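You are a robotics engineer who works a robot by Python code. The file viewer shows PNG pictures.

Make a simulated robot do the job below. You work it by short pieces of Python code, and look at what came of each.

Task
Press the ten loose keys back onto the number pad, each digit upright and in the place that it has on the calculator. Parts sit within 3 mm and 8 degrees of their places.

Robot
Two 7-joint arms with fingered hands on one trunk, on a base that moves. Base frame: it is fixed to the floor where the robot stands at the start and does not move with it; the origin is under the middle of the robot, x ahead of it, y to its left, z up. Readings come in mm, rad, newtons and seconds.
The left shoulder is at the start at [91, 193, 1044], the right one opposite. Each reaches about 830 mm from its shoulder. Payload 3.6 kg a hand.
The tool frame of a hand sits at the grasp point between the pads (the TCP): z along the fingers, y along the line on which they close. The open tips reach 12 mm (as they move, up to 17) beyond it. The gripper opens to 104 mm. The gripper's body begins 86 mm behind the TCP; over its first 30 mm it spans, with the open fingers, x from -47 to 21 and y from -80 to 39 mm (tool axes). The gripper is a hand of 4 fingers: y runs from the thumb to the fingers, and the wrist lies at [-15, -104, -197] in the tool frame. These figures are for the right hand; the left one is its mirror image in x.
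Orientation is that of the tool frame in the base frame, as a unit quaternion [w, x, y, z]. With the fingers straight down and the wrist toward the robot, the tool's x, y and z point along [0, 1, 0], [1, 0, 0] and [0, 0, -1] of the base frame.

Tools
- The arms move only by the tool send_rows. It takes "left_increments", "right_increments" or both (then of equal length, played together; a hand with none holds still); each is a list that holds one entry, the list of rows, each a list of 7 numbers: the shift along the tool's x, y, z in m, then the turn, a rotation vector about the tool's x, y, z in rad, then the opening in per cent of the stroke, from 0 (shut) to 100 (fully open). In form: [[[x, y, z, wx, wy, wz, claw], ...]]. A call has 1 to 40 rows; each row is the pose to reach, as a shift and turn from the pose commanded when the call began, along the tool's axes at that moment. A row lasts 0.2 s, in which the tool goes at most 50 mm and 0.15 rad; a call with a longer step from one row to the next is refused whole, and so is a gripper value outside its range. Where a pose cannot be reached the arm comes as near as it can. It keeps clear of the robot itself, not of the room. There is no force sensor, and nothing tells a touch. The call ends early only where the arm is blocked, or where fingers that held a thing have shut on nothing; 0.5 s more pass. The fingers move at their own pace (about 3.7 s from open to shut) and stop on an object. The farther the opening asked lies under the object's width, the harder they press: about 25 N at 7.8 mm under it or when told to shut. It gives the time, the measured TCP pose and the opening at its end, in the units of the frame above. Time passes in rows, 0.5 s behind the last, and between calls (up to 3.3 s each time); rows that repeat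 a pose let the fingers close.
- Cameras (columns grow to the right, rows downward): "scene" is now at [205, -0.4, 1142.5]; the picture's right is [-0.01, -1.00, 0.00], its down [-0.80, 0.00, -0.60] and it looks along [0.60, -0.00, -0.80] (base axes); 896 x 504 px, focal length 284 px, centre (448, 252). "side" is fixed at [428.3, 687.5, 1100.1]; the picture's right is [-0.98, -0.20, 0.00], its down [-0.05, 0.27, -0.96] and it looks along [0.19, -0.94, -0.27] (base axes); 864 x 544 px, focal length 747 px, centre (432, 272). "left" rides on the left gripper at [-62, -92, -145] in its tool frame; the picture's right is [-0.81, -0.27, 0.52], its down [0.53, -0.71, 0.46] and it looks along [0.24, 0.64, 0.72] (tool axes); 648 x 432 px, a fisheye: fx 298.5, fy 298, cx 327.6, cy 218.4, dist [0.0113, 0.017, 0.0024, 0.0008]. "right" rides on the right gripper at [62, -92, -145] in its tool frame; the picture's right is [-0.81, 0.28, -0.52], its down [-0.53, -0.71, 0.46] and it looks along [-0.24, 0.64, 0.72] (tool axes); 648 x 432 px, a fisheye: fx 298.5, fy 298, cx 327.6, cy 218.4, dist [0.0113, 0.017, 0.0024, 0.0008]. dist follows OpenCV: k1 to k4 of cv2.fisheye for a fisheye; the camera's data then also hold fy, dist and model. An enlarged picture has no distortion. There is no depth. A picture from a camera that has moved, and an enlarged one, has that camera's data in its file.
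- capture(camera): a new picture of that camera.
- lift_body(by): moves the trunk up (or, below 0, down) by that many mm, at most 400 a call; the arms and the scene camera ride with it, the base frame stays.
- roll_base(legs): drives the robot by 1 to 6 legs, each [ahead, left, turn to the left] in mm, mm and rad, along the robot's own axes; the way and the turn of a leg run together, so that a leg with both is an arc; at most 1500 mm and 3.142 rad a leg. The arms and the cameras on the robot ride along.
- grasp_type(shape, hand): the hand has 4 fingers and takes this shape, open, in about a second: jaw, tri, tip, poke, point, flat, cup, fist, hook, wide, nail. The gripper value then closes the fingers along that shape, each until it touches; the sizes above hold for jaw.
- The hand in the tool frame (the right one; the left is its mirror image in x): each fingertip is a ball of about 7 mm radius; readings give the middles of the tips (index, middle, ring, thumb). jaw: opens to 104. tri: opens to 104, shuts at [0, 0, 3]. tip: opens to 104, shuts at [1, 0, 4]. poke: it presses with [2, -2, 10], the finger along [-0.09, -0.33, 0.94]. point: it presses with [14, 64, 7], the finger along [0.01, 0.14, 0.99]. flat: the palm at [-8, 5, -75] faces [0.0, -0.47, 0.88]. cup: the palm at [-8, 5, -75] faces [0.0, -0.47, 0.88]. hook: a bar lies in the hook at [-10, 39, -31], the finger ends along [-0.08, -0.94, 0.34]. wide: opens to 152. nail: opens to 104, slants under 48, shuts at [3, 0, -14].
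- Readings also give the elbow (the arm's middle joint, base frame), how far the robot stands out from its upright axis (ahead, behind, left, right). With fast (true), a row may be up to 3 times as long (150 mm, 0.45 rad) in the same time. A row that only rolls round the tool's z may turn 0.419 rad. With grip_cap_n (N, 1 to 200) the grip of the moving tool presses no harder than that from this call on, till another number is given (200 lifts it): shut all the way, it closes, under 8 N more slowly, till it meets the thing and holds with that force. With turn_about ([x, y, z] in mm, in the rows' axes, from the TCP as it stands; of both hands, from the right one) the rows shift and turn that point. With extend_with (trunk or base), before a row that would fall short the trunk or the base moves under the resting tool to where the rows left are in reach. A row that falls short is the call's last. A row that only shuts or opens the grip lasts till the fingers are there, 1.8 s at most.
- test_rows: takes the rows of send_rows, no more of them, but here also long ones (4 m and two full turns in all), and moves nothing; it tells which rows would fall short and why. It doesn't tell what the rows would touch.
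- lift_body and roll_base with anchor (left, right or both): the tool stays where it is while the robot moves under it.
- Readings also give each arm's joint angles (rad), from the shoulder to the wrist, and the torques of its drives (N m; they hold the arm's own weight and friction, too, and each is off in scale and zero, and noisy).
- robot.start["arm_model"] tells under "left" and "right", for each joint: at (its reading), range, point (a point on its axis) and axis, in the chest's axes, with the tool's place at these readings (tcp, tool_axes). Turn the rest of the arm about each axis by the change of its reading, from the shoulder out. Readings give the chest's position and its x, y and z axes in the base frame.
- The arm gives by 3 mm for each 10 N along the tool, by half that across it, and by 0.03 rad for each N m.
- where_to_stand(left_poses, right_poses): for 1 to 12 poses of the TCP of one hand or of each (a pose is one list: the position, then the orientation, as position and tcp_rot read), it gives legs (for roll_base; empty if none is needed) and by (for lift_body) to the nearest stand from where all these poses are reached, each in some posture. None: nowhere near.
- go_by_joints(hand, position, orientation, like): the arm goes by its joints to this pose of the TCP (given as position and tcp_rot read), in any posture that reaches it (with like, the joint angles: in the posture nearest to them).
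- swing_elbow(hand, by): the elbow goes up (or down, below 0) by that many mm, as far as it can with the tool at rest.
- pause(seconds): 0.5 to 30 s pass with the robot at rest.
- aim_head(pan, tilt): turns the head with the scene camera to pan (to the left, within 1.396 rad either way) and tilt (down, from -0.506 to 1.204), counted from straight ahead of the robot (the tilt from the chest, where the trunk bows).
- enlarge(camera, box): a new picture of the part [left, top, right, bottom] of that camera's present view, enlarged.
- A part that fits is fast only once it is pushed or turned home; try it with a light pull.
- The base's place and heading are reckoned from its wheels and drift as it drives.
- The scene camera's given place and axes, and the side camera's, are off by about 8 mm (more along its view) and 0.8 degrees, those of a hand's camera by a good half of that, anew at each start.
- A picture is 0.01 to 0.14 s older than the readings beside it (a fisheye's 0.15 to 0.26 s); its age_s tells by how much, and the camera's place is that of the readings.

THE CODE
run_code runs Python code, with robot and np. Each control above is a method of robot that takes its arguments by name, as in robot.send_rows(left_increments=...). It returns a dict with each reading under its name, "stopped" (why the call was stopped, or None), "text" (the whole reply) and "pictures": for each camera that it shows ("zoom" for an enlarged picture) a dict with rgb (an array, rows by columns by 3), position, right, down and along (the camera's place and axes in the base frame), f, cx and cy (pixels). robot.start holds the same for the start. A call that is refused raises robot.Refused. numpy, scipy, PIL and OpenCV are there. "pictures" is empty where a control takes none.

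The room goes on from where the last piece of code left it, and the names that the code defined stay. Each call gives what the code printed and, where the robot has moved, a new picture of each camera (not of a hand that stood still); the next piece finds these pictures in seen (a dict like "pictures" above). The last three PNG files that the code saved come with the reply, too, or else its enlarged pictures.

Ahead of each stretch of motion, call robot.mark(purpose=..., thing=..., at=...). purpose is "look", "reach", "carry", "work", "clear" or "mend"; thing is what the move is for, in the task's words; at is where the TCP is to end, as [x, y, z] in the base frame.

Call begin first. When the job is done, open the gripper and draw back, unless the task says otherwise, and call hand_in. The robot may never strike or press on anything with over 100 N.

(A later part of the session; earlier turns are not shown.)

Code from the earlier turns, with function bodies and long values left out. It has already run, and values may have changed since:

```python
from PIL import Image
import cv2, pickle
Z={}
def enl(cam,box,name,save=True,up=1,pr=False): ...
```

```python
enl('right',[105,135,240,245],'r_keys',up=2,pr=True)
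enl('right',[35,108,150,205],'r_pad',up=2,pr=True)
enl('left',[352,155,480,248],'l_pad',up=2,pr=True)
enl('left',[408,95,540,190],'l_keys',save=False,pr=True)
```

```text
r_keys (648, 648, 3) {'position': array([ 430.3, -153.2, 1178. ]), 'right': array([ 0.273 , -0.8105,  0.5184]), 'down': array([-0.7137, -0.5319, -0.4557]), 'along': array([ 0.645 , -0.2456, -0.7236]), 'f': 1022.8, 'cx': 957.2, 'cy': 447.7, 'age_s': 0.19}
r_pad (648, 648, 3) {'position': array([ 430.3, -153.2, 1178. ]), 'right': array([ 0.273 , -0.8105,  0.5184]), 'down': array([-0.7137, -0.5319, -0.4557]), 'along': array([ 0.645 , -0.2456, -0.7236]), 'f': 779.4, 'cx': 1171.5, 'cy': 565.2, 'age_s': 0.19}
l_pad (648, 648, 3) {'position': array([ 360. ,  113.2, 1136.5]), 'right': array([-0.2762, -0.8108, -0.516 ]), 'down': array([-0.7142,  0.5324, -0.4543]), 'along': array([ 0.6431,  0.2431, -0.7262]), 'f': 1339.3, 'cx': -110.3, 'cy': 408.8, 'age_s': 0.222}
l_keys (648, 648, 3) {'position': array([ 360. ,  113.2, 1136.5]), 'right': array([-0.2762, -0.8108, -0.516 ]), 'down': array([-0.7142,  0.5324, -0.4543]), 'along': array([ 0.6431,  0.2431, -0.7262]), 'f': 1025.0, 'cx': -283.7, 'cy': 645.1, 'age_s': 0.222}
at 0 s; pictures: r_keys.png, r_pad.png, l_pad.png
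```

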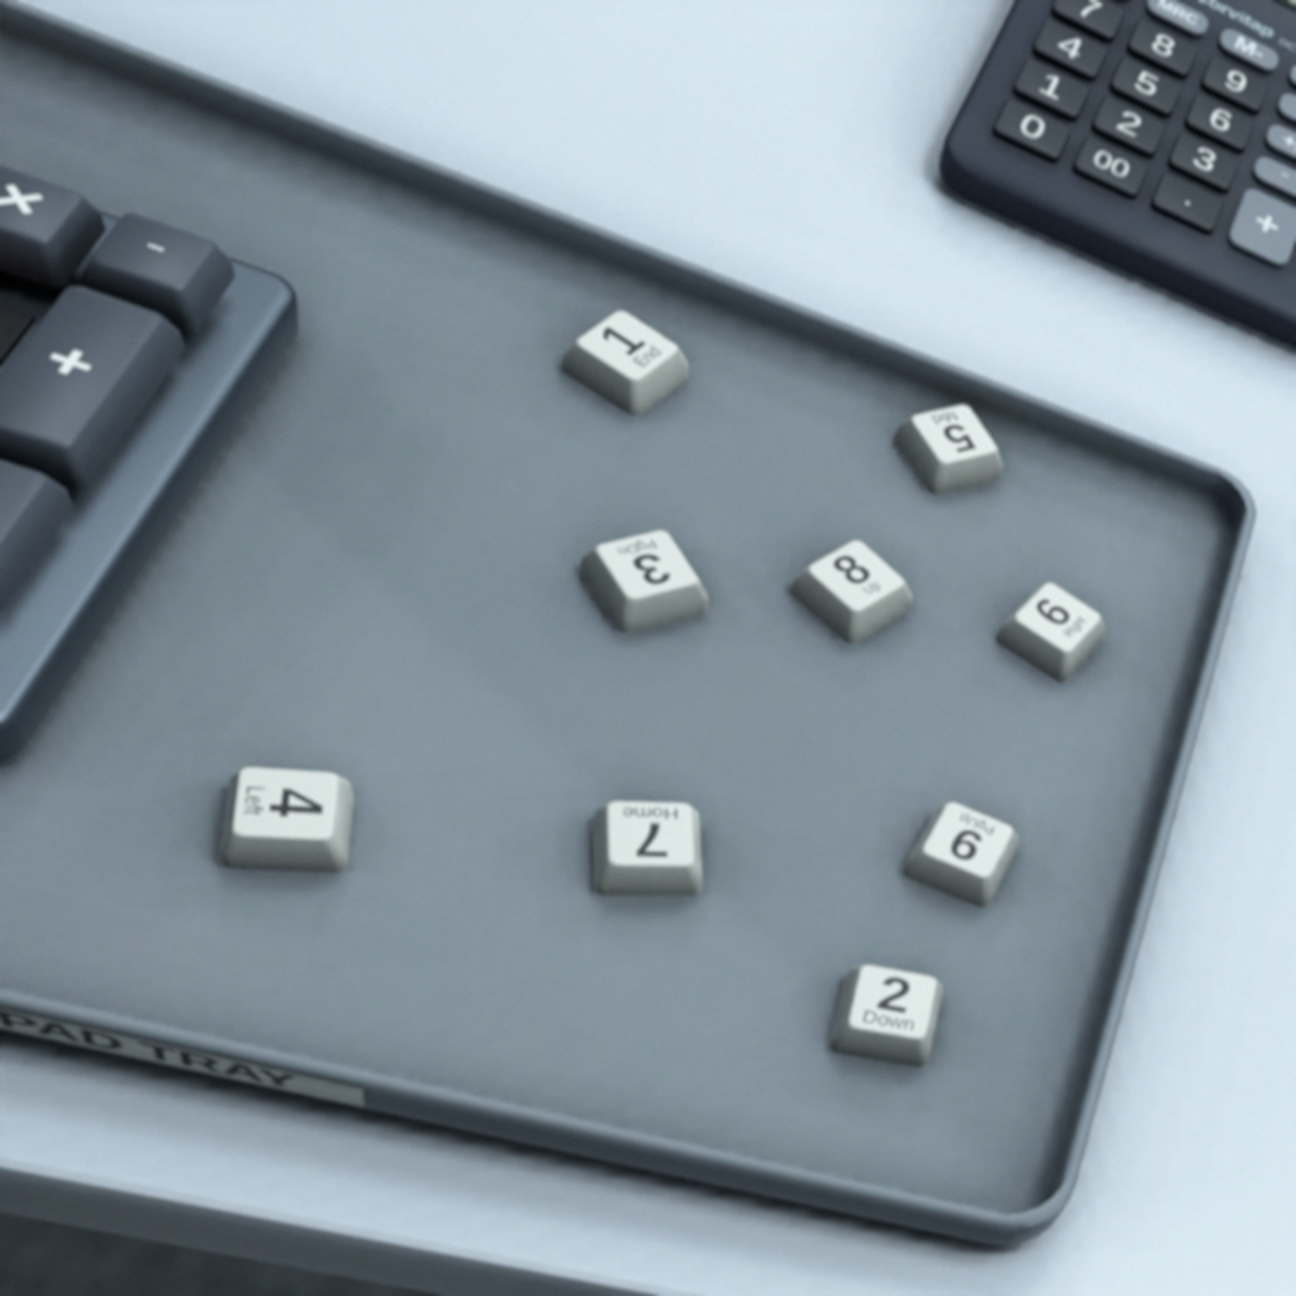

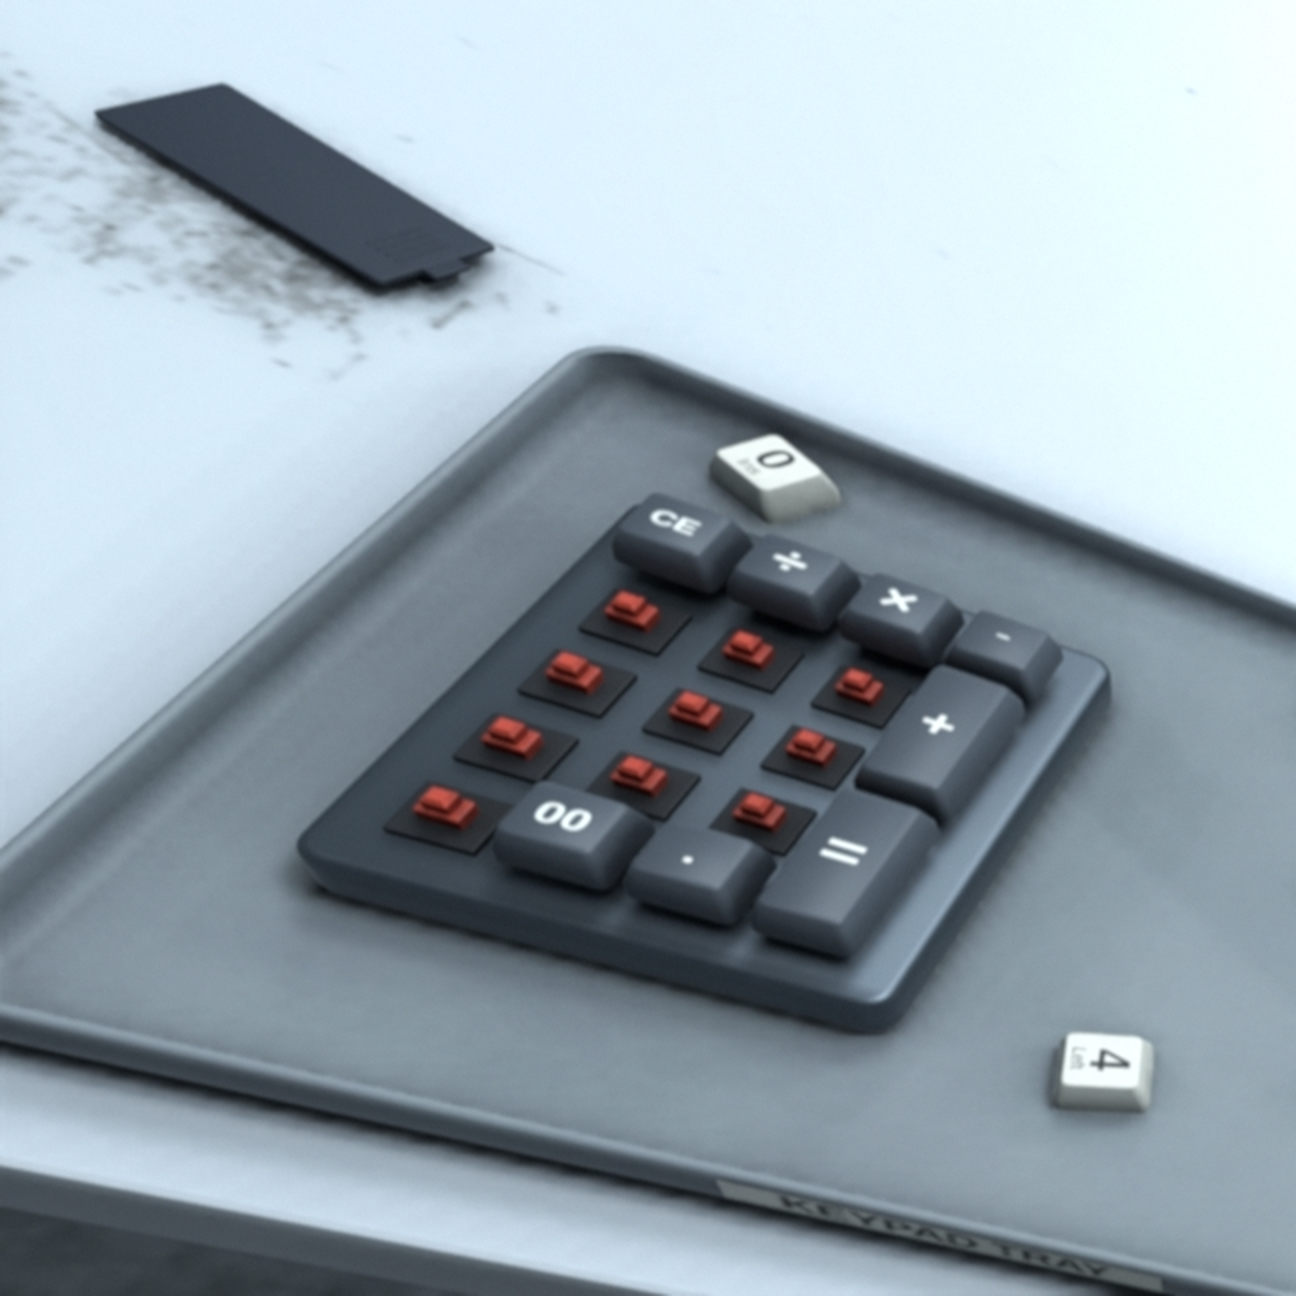

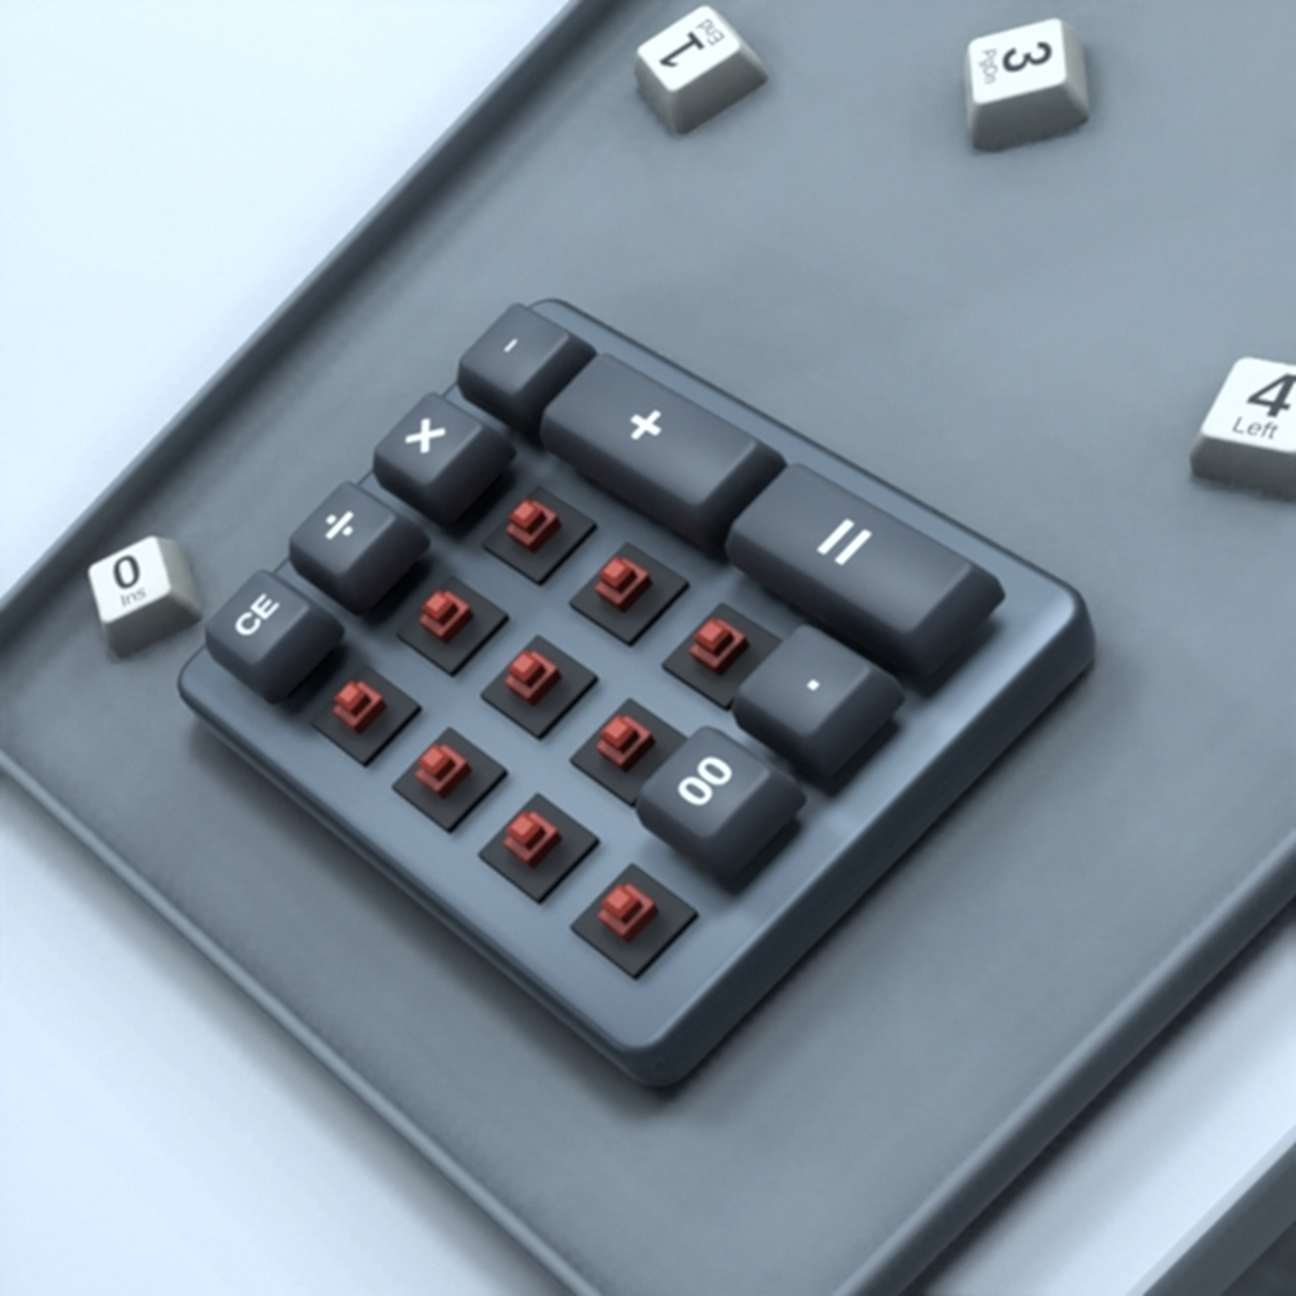

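```python
from scipy.optimize import least_squares
from scipy.spatial.transform import Rotation as Rot
from scipy.ndimage import map_coordinates, gaussian_filter
np.set_printoptions(precision=2,suppress=True,linewidth=160)
def camRt(p,c=None):
    R=np.array([p['right'],p['down'],p['along']],float).T
    U,_,V=np.linalg.svd(R);R=U@V
    t=np.array(p['position'],float)
    if c is not None:
        t=t+R@np.array(c[:3]); R=R@Rot.from_rotvec(np.array(c[3:6])*1e-3).as_matrix()
    return R,t
def proj(p,X,c=None):
    R,t=camRt(p,c); Y=(np.atleast_2d(X)-t)@R
    return np.stack([p['cx']+p['f']*Y[:,0]/Y[:,2],p['cy']+p['f']*Y[:,1]/Y[:,2]],1)
def ray(p,uv,c=None):
    R,t=camRt(p,c); d=R@np.array([(uv[0]-p['cx'])/p['f'],(uv[1]-p['cy'])/p['f'],1]); return t,d/np.linalg.norm(d)
def onz(p,uv,z,c=None):
    t,d=ray(p,uv,c); return t+d*(z-t[2])/d[2]
def tri(rays):
    A=np.zeros((3,3));b=np.zeros(3)
    for t,d in rays:
        M=np.eye(3)-np.outer(d,d);A+=M;b+=M@t
    X=np.linalg.solve(A,b)
    return X,[float(np.linalg.norm(np.cross(X-t,d))) for t,d in rays]
clicks={
's_pad':dict(s7=(505,368),s8=(665,337),s9=(823,305),s4=(529,474),s5=(693,441),s6=(855,409),s1=(554,585),s2=(722,550),s3=(888,516),s0=(581,700),k0=(415,157)),
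'd_pad':dict(s9=(621,326),s6=(868,315),s3=(1115,304),s8=(609,451),s5=(864,439),s2=(1118,427),s7=(597,583),s4=(860,570),s1=(1122,558),s0=(1381,545)),
'l_pad':dict(s9=(524,513),s6=(616,570),s3=(711,632),s8=(437,603),s5=(525,665),s2=(618,731),s7=(350,695),s4=(435,760),s1=(524,828),s0=(620,899),k0=(131,580),k1=(694,50),k3=(1018,57)),
'r_pad':dict(s7=(624,601),s8=(742,640),s9=(854,678),s4=(566,661),s5=(689,701),s6=(806,739),s1=(504,727),s2=(632,767),s3=(753,804),s0=(436,796),k0=(764,461)),
's_keys':dict(k1=(388,260),k5=(776,150),k6=(1071,266),k8=(833,345),k3=(628,455),k9=(1216,536),k7=(901,701),k2=(1304,732),k4=(551,855)),
'd_keys':dict(k1=(157,712),k5=(138,430),k6=(558,285),k8=(604,446),k3=(733,593),k9=(1149,275),k7=(1343,482),k2=(1530,273),k4=(1510,720)),
'r_keys':dict(k1=(627,347),k5=(953,433),k6=(1058,617),k8=(855,575),k3=(646,564),k9=(971,839),k7=(650,832),k2=(894,1001),k4=(285,804)),
'd_zero':dict(k0=(480,568))}
names=['s%d'%i for i in range(10)]+['k%d'%i for i in range(10)]
X0={}
for n in names:
    X0[n],e=tri([ray(Z[im],np.array(c[n])/2) for im,c in clicks.items() if n in c]);print(n,X0[n],np.array(e))
cams='sdlr'
def res(x):
    C={c:x[6*i:6*i+6] for i,c in enumerate(cams)};P=x[24:].reshape(-1,3);r=[]
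    for im,c in clicks.items():
        for n,uv in c.items():
            r+=list((proj(Z[im],P[names.index(n)],C[im[0]])[0]-np.array(uv)/2)/0.7)
    for c in cams:
        s=1 if c in 'sd' else .55
        r+=list(C[c]/(s*np.array([4.6,4.6,7,8,8,8])))
    r+=list((P[10:,2]-P[10:,2].mean())/0.1)
    return np.array(r)
o=least_squares(res,np.r_[np.zeros(24),np.array([X0[n] for n in names]).ravel()])
C0={c:o.x[6*i:6*i+6] for i,c in enumerate(cams)};P=o.x[24:].reshape(-1,3)
print(o.cost,C0)
X1=dict(zip(names,P))
for n in names:print(n,X1[n])
for a,b in['78','89','45','56','12','23','74','41','10','85','52','96','63']:
    d=X1['s'+a]-X1['s'+b];print(a,b,np.linalg.norm(d),np.degrees(np.arctan2(d[1],d[0])))
```

```text
s0 [579.28 123.74 760.38] [3.59 5.82 9.12 7.46]
s1 [599.5  129.94 760.25] [3.76 5.63 8.85 7.31]
s2 [605.59 109.61 760.32] [3.84 5.73 9.1  7.11]
s3 [611.72  89.35 760.5 ] [4.   5.97 9.43 7.03]
s4 [619.77 136.11 760.33] [3.91 5.5  8.79 7.36]
s5 [625.95 115.81 760.38] [4.1  5.69 9.12 7.2 ]
s6 [632.08  95.48 760.43] [4.33 5.81 9.42 7.08]
s7 [640.04 142.28 760.34] [4.06 5.41 8.78 7.07]
s8 [646.25 122.03 760.43] [4.37 5.61 9.14 7.1 ]
s9 [652.32 101.85 760.54] [4.41 5.71 9.2  6.95]
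k0 [701.46 167.4  746.33] [4.88 9.18 7.5  5.12]
k1 [733.08  29.41 746.59] [10.68  5.78  6.07  7.19]
k2 [626.79 -98.13 743.14] [2.23 4.96 7.  ]
k3 [686.76  -7.37 746.89] [11.47  5.85  6.88  7.39]
k4 [602.4    8.3  743.89] [2.79 4.32 6.51]
k5 [761.42 -27.93 744.02] [3.63 4.1  7.56]
k6 [731.54 -73.26 743.67] [3.16 4.55 7.56]
k7 [632.95 -41.29 743.68] [2.68 4.72 7.04]
k8 [711.99 -34.82 743.77] [3.11 4.5  7.38]
k9 [668.5  -89.75 743.14] [2.65 4.96 7.44]
34.48020089141075 {'s': array([-1.19, -2.11, -4.1 , 10.26,  7.43, -5.68]), 'd': array([ 0.53, -1.33,  7.18, 10.13, -8.02, -2.43]), 'l': array([-2.5 ,  1.35,  5.42, -4.6 , -6.33,  6.81]), 'r': array([ 1.8 ,  2.42, -0.8 , -1.62,  3.07, -2.07])}
s0 [580.15 123.23 765.55]
s1 [600.19 129.41 765.46]
s2 [606.47 109.27 765.47]
s3 [612.73  89.16 765.51]
s4 [620.33 135.57 765.49]
s5 [626.65 115.46 765.46]
s6 [632.93  95.29 765.44]
s7 [640.47 141.75 765.48]
s8 [646.78 121.68 765.47]
s9 [653.   101.64 765.56]
k0 [701.45 166.68 751.4 ]
k1 [734.21  29.56 751.36]
k2 [ 628.79 -101.77  751.42]
k3 [688.22  -7.24 751.4 ]
k4 [604.21   4.03 751.36]
k5 [763.16 -31.57 751.39]
k6 [733.41 -76.79 751.41]
k7 [634.78 -45.27 751.4 ]
k8 [713.69 -38.54 751.33]
k9 [670.3  -93.28 751.35]
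7 8 21.04159111485211 107.45890947581479
8 9 20.98172172228603 107.24337874834976
4 5 21.083874385613704 107.44245323954871
5 6 21.123747871195523 107.30853886344603
1 2 21.091362856624748 107.30683510328677
2 3 21.064878673956677 107.29801663398176
7 4 21.06483843110401 17.055927250223764
4 1 21.058455372922687 17.028472320571858
1 0 20.975880742180657 17.11581539924892
8 5 21.070636875468104 17.17093353852786
5 2 21.108300313292723 17.04969746624509
9 6 21.0472563471635 17.557950604161178
6 3 21.112629704156554 16.88987995471414
at 0 s; pictures: none, as the robot has not moved
```

```python
def gray(p,s=0.7):
    if 'g' not in p: p['g']=gaussian_filter(p['rgb'].astype(float).mean(2),s)
    return p['g']
def samp(g,uv): return map_coordinates(g,[uv[...,1]-.5,uv[...,0]-.5],order=1,mode='nearest')
def Rz(a): a=np.radians(a);return np.array([[np.cos(a),-np.sin(a),0],[np.sin(a),np.cos(a),0],[0,0,1]])
def rect(p,c,ctr,yaw,half=14,n=280):
    # top view: picture's up = heading yaw
    a=(np.arange(n)+.5)/n*2*half-half
    U,V=np.meshgrid(a,a)
    X=np.stack([-V,-U,0*U],-1).reshape(-1,3)@Rz(yaw).T+ctr
    uv=proj(p,X,c).reshape(n,n,2).astype(np.float32)
    return cv2.remap(p['rgb'],uv[...,0]-.5,uv[...,1]-.5,cv2.INTER_CUBIC)
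ups=dict(k1=((420,260),(355,259)),k5=((745,140),(810,161)),k6=((1105,266),(1040,265)),k8=((865,349),(800,341)),k3=((595,443),(660,467)),k9=((1210,512),(1222,560)),k7=((880,678),(922,725)),k2=((1322,755),(1286,710)),k4=((518,868),(585,840)))
K={}
for n,(a,b) in ups.items():
    d=onz(Z['s_keys'],np.array(b)/2,751.4,C0['s'])-onz(Z['s_keys'],np.array(a)/2,751.4,C0['s'])
    K[int(n[1])]=np.r_[X1[n],np.degrees(np.arctan2(d[1],d[0]))]
K[0]=np.r_[X1['k0'],-8]
def sqpts(h,n=9,fr=0.65):
    s=np.linspace(-fr,fr,n)*h;P=[];N=[]
    for d in [(1,0),(0,1),(-1,0),(0,-1)]:
        for t in s: P.append([d[0]*h-d[1]*t,d[1]*h+d[0]*t,0]);N.append([d[0],d[1],0])
    return np.array(P),np.array(N,float)
def find_edges(p,c,P,N,rng=1.2,sign=-1,g=None):
    # along N (3D) look for the steepest change; gives pixel places and strength
    if g is None:g=gray(p)
    s=np.linspace(-rng,rng,81)
    uv=proj(p,(P[:,None]+s[None,:,None]*N[:,None]).reshape(-1,3),c).reshape(len(P),-1,2)
    I=samp(g,uv);step=np.linalg.norm(uv[:,1]-uv[:,0],axis=1)
    out=[];st=[]
    for i in range(len(P)):
        d=sign*np.gradient(gaussian_filter(I[i],0.6/step[i],mode='nearest'))/step[i]
        j=int(np.argmax(d));m=d[j]
        lo=j
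        while lo>0 and d[lo-1]>0.6*m: lo-=1
        hi=j
        while hi<80 and d[hi+1]>0.6*m: hi+=1
        w=d[lo:hi+1]-0.6*m+1e-9
        q=(uv[i,lo:hi+1]*w[:,None]).sum(0)/w.sum()
        ok=lo>0 and hi<80 and 2<q[0]<g.shape[1]-2 and 2<q[1]<g.shape[0]-2
        out.append(q);st.append(m if ok else 0)
    return np.array(out),np.array(st)
def fit_top(p,c,k,h=6.6,it=3):
    x=np.r_[k[0],k[1],k[3],h]
    for i in range(it):
        P,N=sqpts(x[3]);R=Rz(x[2])
        uv,st=find_edges(p,c,P@R.T+[x[0],x[1],k[2]],N@R.T,rng=1.2 if i==0 else .8)
        W=np.array([onz(p,q,k[2],c) for q in uv]);m=st>3
        def r(x): return (((W-[x[0],x[1],k[2]])@Rz(x[2]))*N).sum(1)[m]-x[3]
        o=least_squares(r,x,loss='soft_l1',f_scale=.05);x=o.x
    return x,np.std(o.fun),m.sum()
ims=[]
for i in range(10):
    for im in (['s_pad','d_zero','l_pad','r_pad'] if i==0 else ['s_keys','d_keys','l_keys','r_keys']):
        x,e,n=fit_top(Z[im],C0[im[0]],K[i]);print(i,im,x,round(e,2),n)
        if im[0]=='s': K[i][[0,1,3]]=x[:3]
    ims.append(rect(Z['s_pad' if i==0 else 's_keys'],C0['s'],K[i][:3],K[i][3]))
Image.fromarray(np.vstack([np.hstack(ims[:5]),np.hstack(ims[5:])])).save('tops.png')
def T2(a,ua,b,ub): return tri([ray(Z[a],np.array(ua)/2,C0[a[0]]),ray(Z[b],np.array(ub)/2,C0[b[0]])])
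print('x',T2('s_pad',(786,168),'d_pad',(362,273)))
print('+',T2('s_pad',(991,288),'d_pad',(744,143)))
print('.',T2('s_pad',(918,604),'d_pad',(1380,230)))
print('div',T2('s_pad',(629,198),'d_pad',(342,397)))
print('black0 corner top',T2('s_pad',(546,793),'d_pad',(1472,668)))
print('black0 corner bottom',T2('s_pad',(548,801),'d_pad',(1472,685)))
```

```text
0 s_pad [701.37 166.7  -10.03   7.26] 0.03 36
0 d_zero [701.43 166.51  -9.98   7.28] 0.02 36
0 l_pad [702.19 166.8  -10.03   7.33] 0.03 36
0 r_pad [700.68 168.23  -9.91   5.72] 0.06 21
1 s_keys [734.25  29.76  88.22   7.26] 0.06 36
1 d_keys [734.31  29.44  88.06   7.34] 0.07 36
1 l_keys [734.54  29.83  88.1    7.38] 0.02 36
1 r_keys [783.45 -23.    88.12  58.09] 0.0 3
2 s_keys [ 628.65 -101.98   22.62    7.28] 0.02 36
2 d_keys [ 628.87 -101.59   22.82    7.38] 0.12 36
2 l_keys [ 628.42 -101.07   22.41    7.3 ] 0.02 36
2 r_keys [ 628.57 -101.96   22.48    7.38] 0.02 36
3 s_keys [ 688.08   -7.16 -118.17    7.26] 0.02 36
3 d_keys [ 688.15   -7.21 -118.34    7.35] 0.03 36
3 l_keys [ 688.16   -6.83 -118.31    7.3 ] 0.02 36
3 r_keys [ 688.31   -7.3  -118.47    7.37] 0.02 36
4 s_keys [604.11   3.87 -56.27   7.28] 0.03 36
4 d_keys [604.2    3.97 -56.41   7.33] 0.05 36
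numpy/_core/_methods.py:222: RuntimeWarning: Degrees of freedom <= 0 for slice
  ret = _var(a, axis=axis, dtype=dtype, out=out, ddof=ddof,
numpy/_core/_methods.py:180: RuntimeWarning: invalid value encountered in divide
  arrmean = um.true_divide(arrmean, div, out=arrmean,
numpy/_core/_methods.py:214: RuntimeWarning: invalid value encountered in scalar divide
  ret = ret.dtype.type(ret / rcount)
4 l_keys [617.01  68.22 -56.35  53.4 ] nan 0
4 r_keys [604.32   4.14 -56.6    7.35] 0.02 36
5 s_keys [ 763.15  -31.57 -118.01    7.3 ] 0.02 36
5 d_keys [ 763.22  -31.82 -118.22    7.36] 0.06 36
5 l_keys [ 763.27  -31.27 -118.24    7.34] 0.03 36
5 r_keys [ 786.29 -107.61 -118.09   63.33] 0.0 1
6 s_keys [733.41 -76.87  88.     7.29] 0.05 36
6 d_keys [733.42 -76.9   88.     7.36] 0.08 36
6 l_keys [731.14 -74.01  87.66   9.54] 0.07 22
6 r_keys [733.42 -77.1   87.84   7.36] 0.01 36
7 s_keys [ 634.67  -45.49 -143.34    7.28] 0.02 36
7 d_keys [ 634.79  -45.32 -143.44    7.36] 0.07 36
7 l_keys [ 630.49  -72.5  -143.47  -12.42] nan 0
7 r_keys [ 634.82  -45.45 -143.51    7.43] 0.04 35
8 s_keys [713.72 -38.56  77.38   7.27] 0.03 36
8 d_keys [713.69 -38.81  77.09   7.36] 0.08 36
8 l_keys [713.68 -38.28  77.33   7.32] 0.02 36
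8 r_keys [713.81 -38.76  76.99   7.36] 0.02 36
9 s_keys [ 670.11  -93.15 -170.7     7.29] 0.03 36
9 d_keys [ 670.19  -93.09 -170.94    7.37] 0.08 36
9 l_keys [ 669.86  -92.42 -170.9     7.31] 0.04 36
9 r_keys [ 670.08  -93.23 -170.91    7.37] 0.03 36
x (array([673.65, 108.  , 771.69]), [0.021145719949490313, 0.021145719949564587])
+ (array([649.72,  78.52, 771.45]), [0.009618743371833029, 0.009618743371806097])
. (array([590.85,  82.49, 771.45]), [0.011069198985786193, 0.011069198985605974])
div (array([667.36, 128.17, 771.65]), [0.0079394353052819, 0.007939435305318704])
black0 corner top (array([571.54, 127.68, 758.03]), [0.07150902887884157, 0.07150902887877518])
black0 corner bottom (array([571.57, 127.72, 756.54]), [0.10212127787378895, 0.10212127787367122])
at 0 s; pictures: tops.png
```

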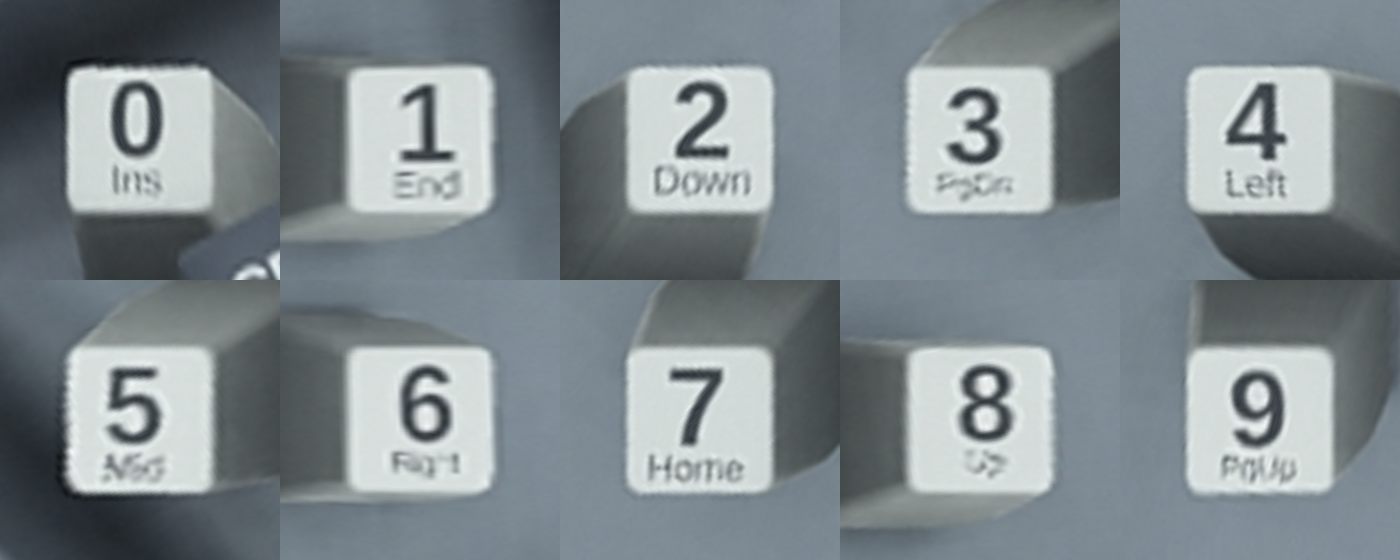

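```python
import warnings; warnings.filterwarnings('ignore')
def rsq(h,r,z,hy=None):
    hy=hy or h;P=[]
    for k,(sx,sy) in enumerate([(1,1),(-1,1),(-1,-1),(1,-1)]):
        for a in np.linspace(0,90,6)+90*k:
            P.append([sx*(h-r)+r*np.cos(np.radians(a)),sy*(hy-r)+r*np.sin(np.radians(a)),z])
    return np.array(P+[P[0]])
def overlay(p,c,lines,ctr,halfpx=70,up=6,col=(255,60,0),dots=False):
    u=proj(p,ctr,c)[0];x0,y0=int(u[0]-halfpx),int(u[1]-halfpx)
    M=np.array([[up,0,-x0*up+(up-1)/2],[0,up,-y0*up+(up-1)/2]],float)
    im=cv2.warpAffine(p['rgb'],M,(int(2*halfpx*up),int(2*halfpx*up)),flags=cv2.INTER_CUBIC)
    for L in lines:
        q=((proj(p,L,c)-[x0,y0])*up-.5)*16
        if len(q)==1 or dots:
            for a in q: cv2.circle(im,tuple(int(b) for b in a),24,col,-1,cv2.LINE_AA,4)
        else: cv2.polylines(im,[q.astype(np.int32)],False,col,1,cv2.LINE_AA,4)
    return im
HB,HK,HV=9.0,9.5,3.0
def capl(): return [rsq(7.3,1.3,0),rsq(HB,1.5,-HK+HV),rsq(HB,1.5,-HK)]
def keyl(k): return [L@Rz(k[3]).T+k[:3] for L in capl()]
a=[overlay(Z[im],C0[im[0]],keyl(K[i]),K[i][:3]-[0,0,5],h,u) for im,i,h,u in [('d_keys',9,75,6),('d_keys',3,75,6),('d_zero',0,112.5,4),('s_keys',4,56.25,8),('s_keys',1,56.25,8),('r_keys',7,56.25,8)]]
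Image.fromarray(np.vstack([np.hstack(a[:3]),np.hstack(a[3:])])).resize((1950,1300),Image.LANCZOS).save('ov.png')
```

```text
at 0 s; pictures: ov.png
```

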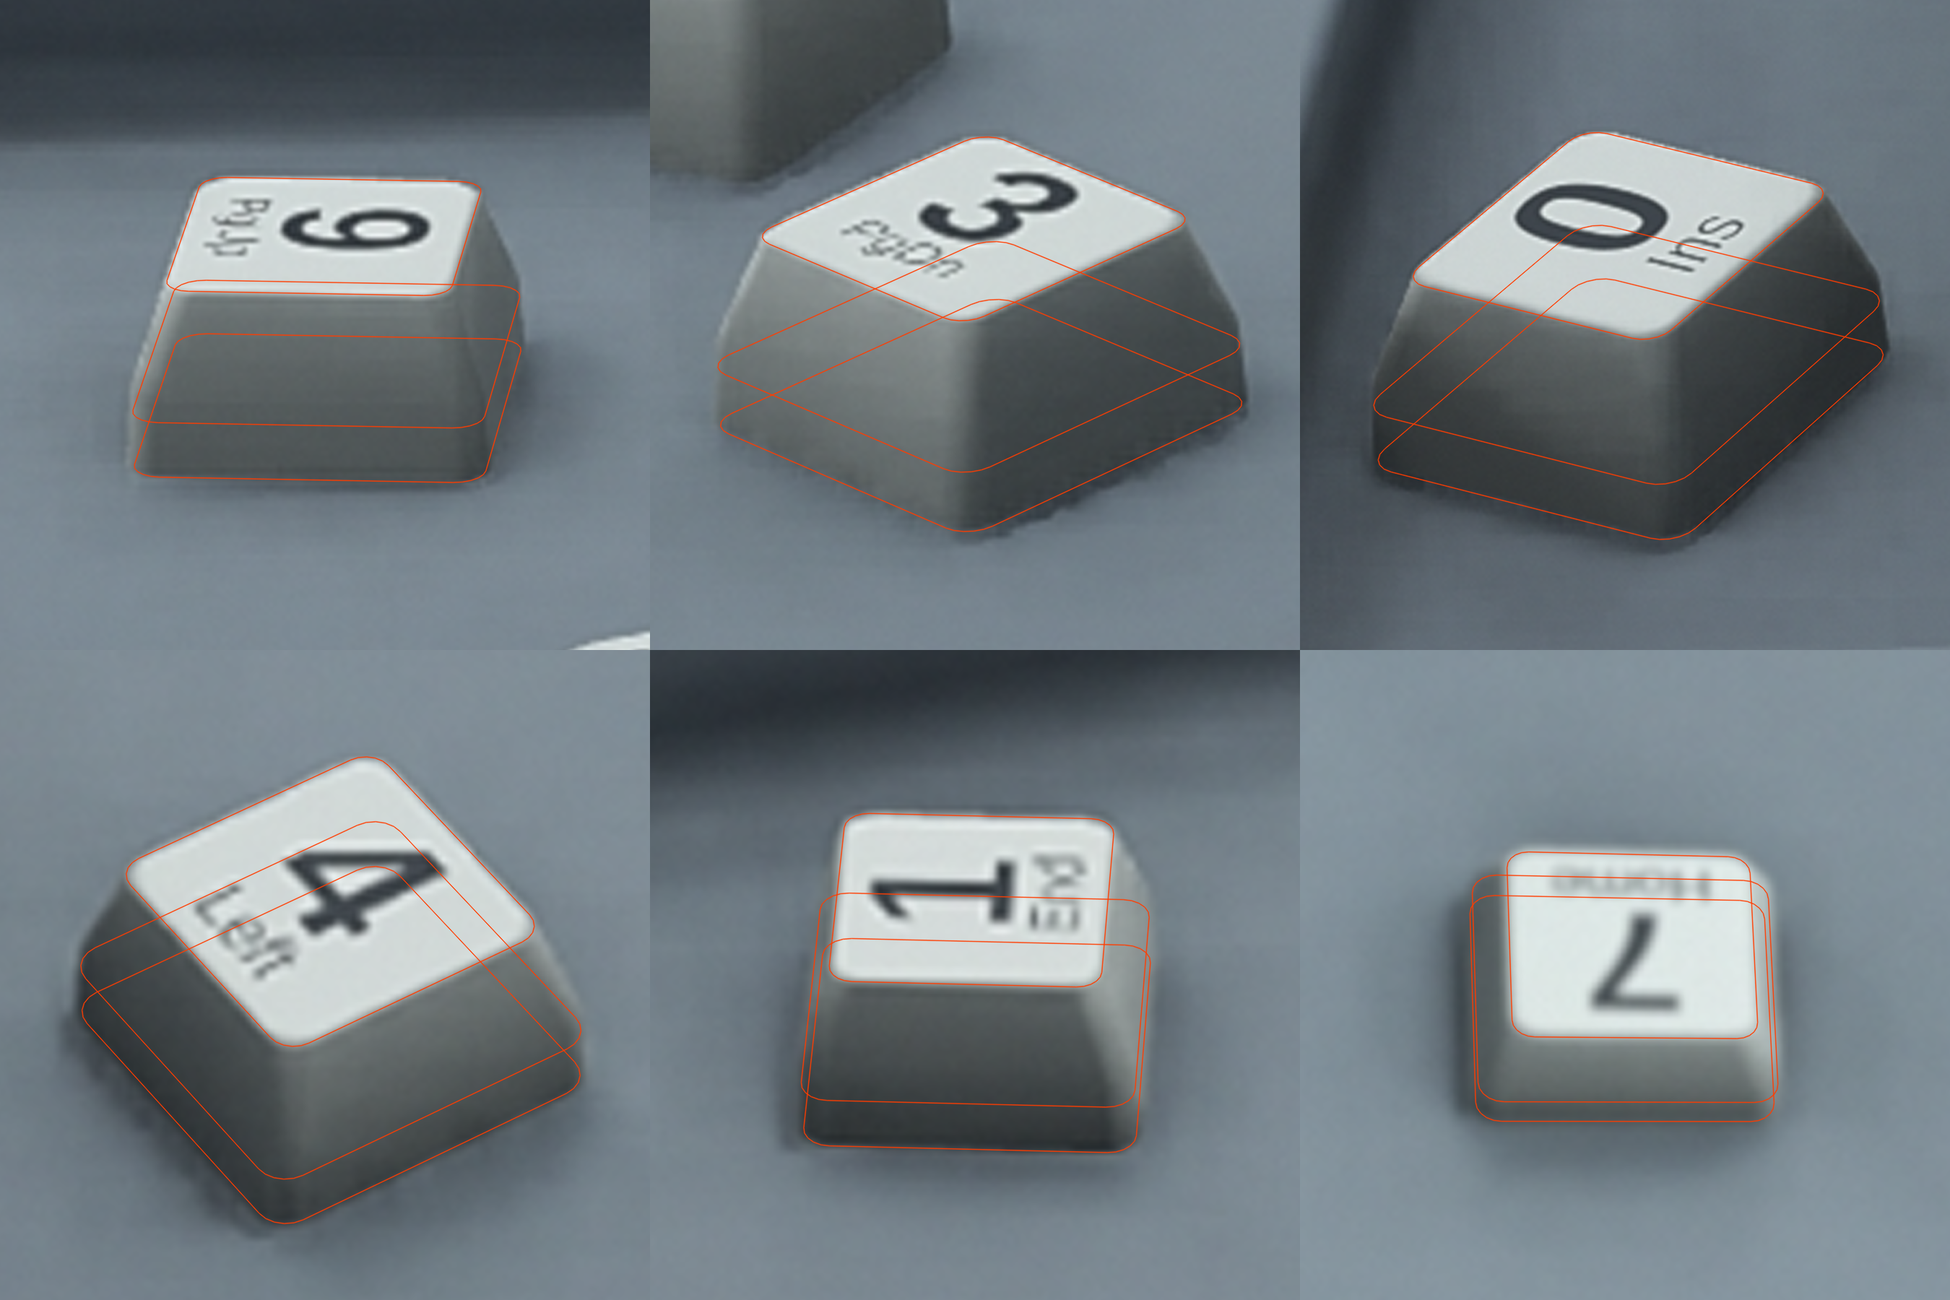

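```python
def q2R(q): return Rot.from_quat([q[1],q[2],q[3],q[0]]).as_matrix()
def R2q(R): q=Rot.from_matrix(R).as_quat();return [q[3],q[0],q[1],q[2]]
RD=np.array([[0,1,0],[1,0,0],[0,0,-1]],float)
def Rx(a): return Rot.from_rotvec([np.radians(a),0,0]).as_matrix()
def Ry(a): return Rot.from_rotvec([0,np.radians(a),0]).as_matrix()
def Rh(psi,tilt=0): # tilt>0: index side goes down, thumb side up
    return Rz(psi)@RD@Rx(tilt)
cmd={h:(np.array(robot.start[h+'_position'],float),q2R(robot.start[h+'_tcp_rot'])) for h in('left','right')}
def mkrows(h,poses):
    p0,R0=cmd[h]
    return [[float(v) for v in np.r_[R0.T@(p-p0)/1000,Rot.from_matrix(R0.T@R).as_rotvec(),g]] for p,R,g in poses]
def test(h,wps):
    poses=[];last=None
    for p,psi,t in wps:
        p=np.array(p,float)
        if last is not None:
            n=int(abs(psi-last[1])//60)+1
            for s in np.arange(1,n)/n: poses.append((last[0]+(p-last[0])*s,Rh(last[1]+(psi-last[1])*s,last[2]+(t-last[2])*s),30))
        poses.append((p,Rh(psi,t),30));last=(p,psi,t)
    r=robot.test_rows(**{h+'_increments':[mkrows(h,poses)]})
    print(len(poses),r['text'][:900]);return r
S={i:X1['s%d'%i] for i in range(10)}
up=np.array([0,0,10])
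for k,a,b in [(6,88,17),(9,-81,107),(9,189,17),(9,99,-73),(3,-28,107),(5,-28,107),(7,-53,107),(8,77,17),(8,167,107),(2,112,107),(1,88,17),(4,33,107),(0,80,107),(0,-10,17)]:
    print('right',k,a,b);r=test('right',[(cmd['right'][0]-[0,0,1],0,0),(K[k][:3],a,0),(S[k]+up,b,0)])
for k,a,b in [(6,-2,-73),(9,99,-73),(8,-13,-73),(1,-2,-73),(0,-10,17)]:
    print('left',k,a,b);r=test('left',[(cmd['left'][0]-[0,0,1],0,0),(K[k][:3],a,0),(S[k]+up,b,0)])
print(r)
```

```text
right 6 88 17
5 right hand would fall short: row 2, 3, 4, 5 (row 2: joint 7 at its end (1 is at the shoulder); short by 28.0 mm and 0.105 rad; another posture of the arm reaches the last pose; with extend_with the robot looks for a place from which the rows are in reach)
right fingertips at the last pose, as now bent (base frame): [[686.0, 118.0, 773.0], [692.0, 102.0, 772.0], [697.0, 86.0, 776.0], [576.0, 78.0, 774.0]]
right 9 -81 107
7 right hand would fall short: row 6, 7 (row 6: joint 7 at its end (1 is at the shoulder); short by 15.0 mm and 0.244 rad; the last pose is in reach with the trunk moved by -200.0 mm; with extend_with the robot looks for a place from which the rows are in reach)
right fingertips at the last pose, as now bent (base frame): [[630.0, 155.0, 773.0], [646.0, 161.0, 772.0], [662.0, 166.0, 776.0], [670.0, 45.0, 774.0]]
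right 9 189 17
8 right hand would fall short: row 2, 3, 4, 5, 6, 7, 8 (row 2: joint 7 at its end (1 is at the shoulder); short by 14.0 mm and 0.14 rad; another posture of the arm reaches the last pose; with extend_with the robot looks for a place from which the rows are in reach)
right fingertips at the last pose, as now bent (base frame): [[707.0, 124.0, 773.0], [712.0, 108.0, 772.0], [717.0, 92.0, 776.0], [596.0, 84.0, 774.0]]
right 9 99 -73
6 right hand would fall short: row 2, 3, 4, 6 (row 2: joint 7 at its end (1 is at the shoulder); short by 34.0 mm and 0.175 rad; no clear posture reaches the last pose from here; it does with the base 71.0 mm ahead and 71.0 to the left; it does with the tool turned by [0.454, -0.244, 0.0] rad about the base axes; with extend_with the robot looks for a place from which the rows are in reach)
right fingertips at the last pose, as now bent (base frame): [[676.0, 48.0, 773.0], [660.0, 42.0, 772.0], [643.0, 37.0, 776.0], [636.0, 158.0, 774.0]]
right 3 -28 107
5 right hand would fall short: row 4, 5 (row 4: joint 7 at its end (1 is at the shoulder); short by 10.0 mm and 0.227 rad; another posture of the arm reaches the last pose; with extend_with the robot looks for a place from which the rows are in reach)
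right fingertips at the last pose, as now bent (base frame): [[590.0, 143.0, 773.0], [606.0, 149.0, 772.0], [622.0, 154.0, 776.0], [630.0, 33.0, 774.0]]
right 5 -28 107
5 right hand would fall short: row 2, 4, 5 (row 2: the arm is stretched; short by 10.0 mm and 0.017 rad; the last pose is in reach with the trunk moved by -100.0 mm; with extend_with the robot looks for a place from which the rows are in reach)
right fingertips at the last pose, as now bent (base frame): [[604.0, 169.0, 773.0], [620.0, 175.0, 772.0], [636.0, 180.0, 776.0], [644.0, 59.0, 774.0]]
right 7 -53 107
5 right hand would fall short: row 4, 5 (row 4: joint 7 at its end (1 is at the shoulder); short by 4.0 mm and 0.052 rad; the last pose is in reach with the trunk moved by -200.0 mm; with extend_with the robot looks for a place from which the rows are in reach)
right fingertips at the last pose, as now bent (base frame): [[618.0, 195.0, 773.0], [634.0, 201.0, 772.0], [650.0, 206.0, 776.0], [657.0, 85.0, 774.0]]
right 8 77 17
5 right hand would fall short: row 3, 4 (row 3: joint 7 at its end (1 is at the shoulder); short by 180.0 mm and 0.646 rad; another posture of the arm reaches the last pose; with extend_with the robot looks for a place from which the rows are in reach)
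right fingertips at the last pose, as now bent (base frame): [[700.0, 144.0, 773.0], [706.0, 128.0, 772.0], [711.0, 112.0, 776.0], [590.0, 104.0, 774.0]]
right 8 167 107
6 right hand would fall short: row 2, 3, 4, 5, 6 (row 2: joint 7 at its end (1 is at the shoulder); short by 35.0 mm and 0.279 rad; the last pose is in reach with the trunk moved by -200.0 mm; with extend_with the robot looks for a place from which the rows are in reach)
right fingertips at the last pose, as now bent (base frame): [[624.0, 175.0, 773.0], [640.0, 181.0, 772.0], [656.0, 186.0, 776.0], [664.0, 65.0, 774.0]]
right 2 112 107
4 right hand would fall short: row 2, 3, 4 (row 2: joint 7 at its end (1 is at the shoulder); short by 44.0 mm and 0.279 rad; another posture of the arm reaches the last pose; with extend_with the robot looks for a place from which the rows are in reach)
right fingertips at the last pose, as now bent (base frame): [[584.0, 163.0, 773.0], [600.0, 169.0, 772.0], [616.0, 174.0, 776.0], [623.0, 53.0, 774.0]]
right 1 88 17
5 right hand would fall short: row 2, 3, 4 (row 2: joint 7 at its end (1 is at the shoulder); short by 9.0 mm and 0.035 rad; another posture of the arm reaches the last pose; with extend_with the robot looks for a place from which the rows are in reach)
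right fingertips at the last pose, as now bent (base frame): [[654.0, 152.0, 773.0], [660.0, 136.0, 772.0], [665.0, 120.0, 776.0], [544.0, 112.0, 774.0]]
right 4 33 107
4 right hand would fall short: row 3, 4 (row 3: joint 7 at its end (1 is at the shoulder); short by 28.0 mm and 0.262 rad; the last pose is in reach with the trunk moved by -100.0 mm; with extend_with the robot looks for a place from which the rows are in reach)
right fingertips at the last pose, as now bent (base frame): [[597.0, 189.0, 773.0], [613.0, 195.0, 772.0], [630.0, 200.0, 776.0], [637.0, 79.0, 774.0]]
right 0 80 107
4 right hand would fall short: row 3, 4 (row 3: joint 7 at its end (1 is at the shoulder); short by 193.0 mm and 0.541 rad; another posture of the arm reaches the last pose; with extend_with the robot looks for a place from which the rows are in reach)
right fingertips at the last pose, as now bent (base frame): [[557.0, 177.0, 773.0], [573.0, 183.0, 772.0], [589.0, 188.0, 776.0], [597.0, 67.0, 774.0]]
right 0 -10 17
3 right hand would fall short: row 2 (row 2: joint 2 at its end (1 is at the shoulder); short by 33.0 mm and 0.017 rad; another posture of the arm reaches the last pose; with extend_with the robot looks for a place from which the rows are in reach)
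right fingertips at the last pose, as now bent (base frame): [[634.0, 146.0, 773.0], [640.0, 130.0, 772.0], [645.0, 114.0, 776.0], [524.0, 106.0, 774.0]]
left 6 -2 -73
4 every row is in reach
left fingertips at the last pose, as now bent (base frame): [[643.0, 39.0, 772.0], [660.0, 43.0, 771.0], [677.0, 47.0, 775.0], [615.0, 153.0, 773.0]]
left 9 99 -73
6 left hand would fall short: row 3, 4 (row 3: the arm would meet the robot's body; short by 86.0 mm and 0.367 rad; another posture of the arm reaches the last pose; with extend_with the robot looks for a place from which the rows are in reach)
left fingertips at the last pose, as now bent (base frame): [[664.0, 45.0, 772.0], [680.0, 49.0, 771.0], [697.0, 53.0, 775.0], [635.0, 159.0, 773.0]]
left 8 -13 -73
4 every row is in reach
left fingertips at the last pose, as now bent (base frame): [[657.0, 65.0, 772.0], [674.0, 69.0, 771.0], [691.0, 73.0, 775.0], [629.0, 179.0, 773.0]]
left 1 -2 -73
4 every row is in reach
left fingertips at the last pose, as now bent (base frame): [[611.0, 73.0, 772.0], [627.0, 77.0, 771.0], [644.0, 81.0, 775.0], [582.0, 187.0, 773.0]]
left 0 -10 17
3 every row is in reach
left fingertips at the last pose, as now bent (base frame): [[637.0, 135.0, 772.0], [633.0, 152.0, 771.0], [629.0, 169.0, 775.0], [523.0, 107.0, 773.0]]
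{'stopped': None, 'text': 'every row is in reach\nleft fingertips at the last pose, as now bent (base frame): [[637.0, 135.0, 772.0], [633.0, 152.0, 771.0], [629.0, 169.0, 775.0], [523.0, 107.0, 773.0]]', 'every row is in reach': '', 'left fingertips at the last pose, as now bent (base frame)': [[637.0, 135.0, 772.0], [633.0, 152.0, 771.0], [629.0, 169.0, 775.0], [523.0, 107.0, 773.0]], 'pictures': {}}
at 0 s; pictures: scene, side
```

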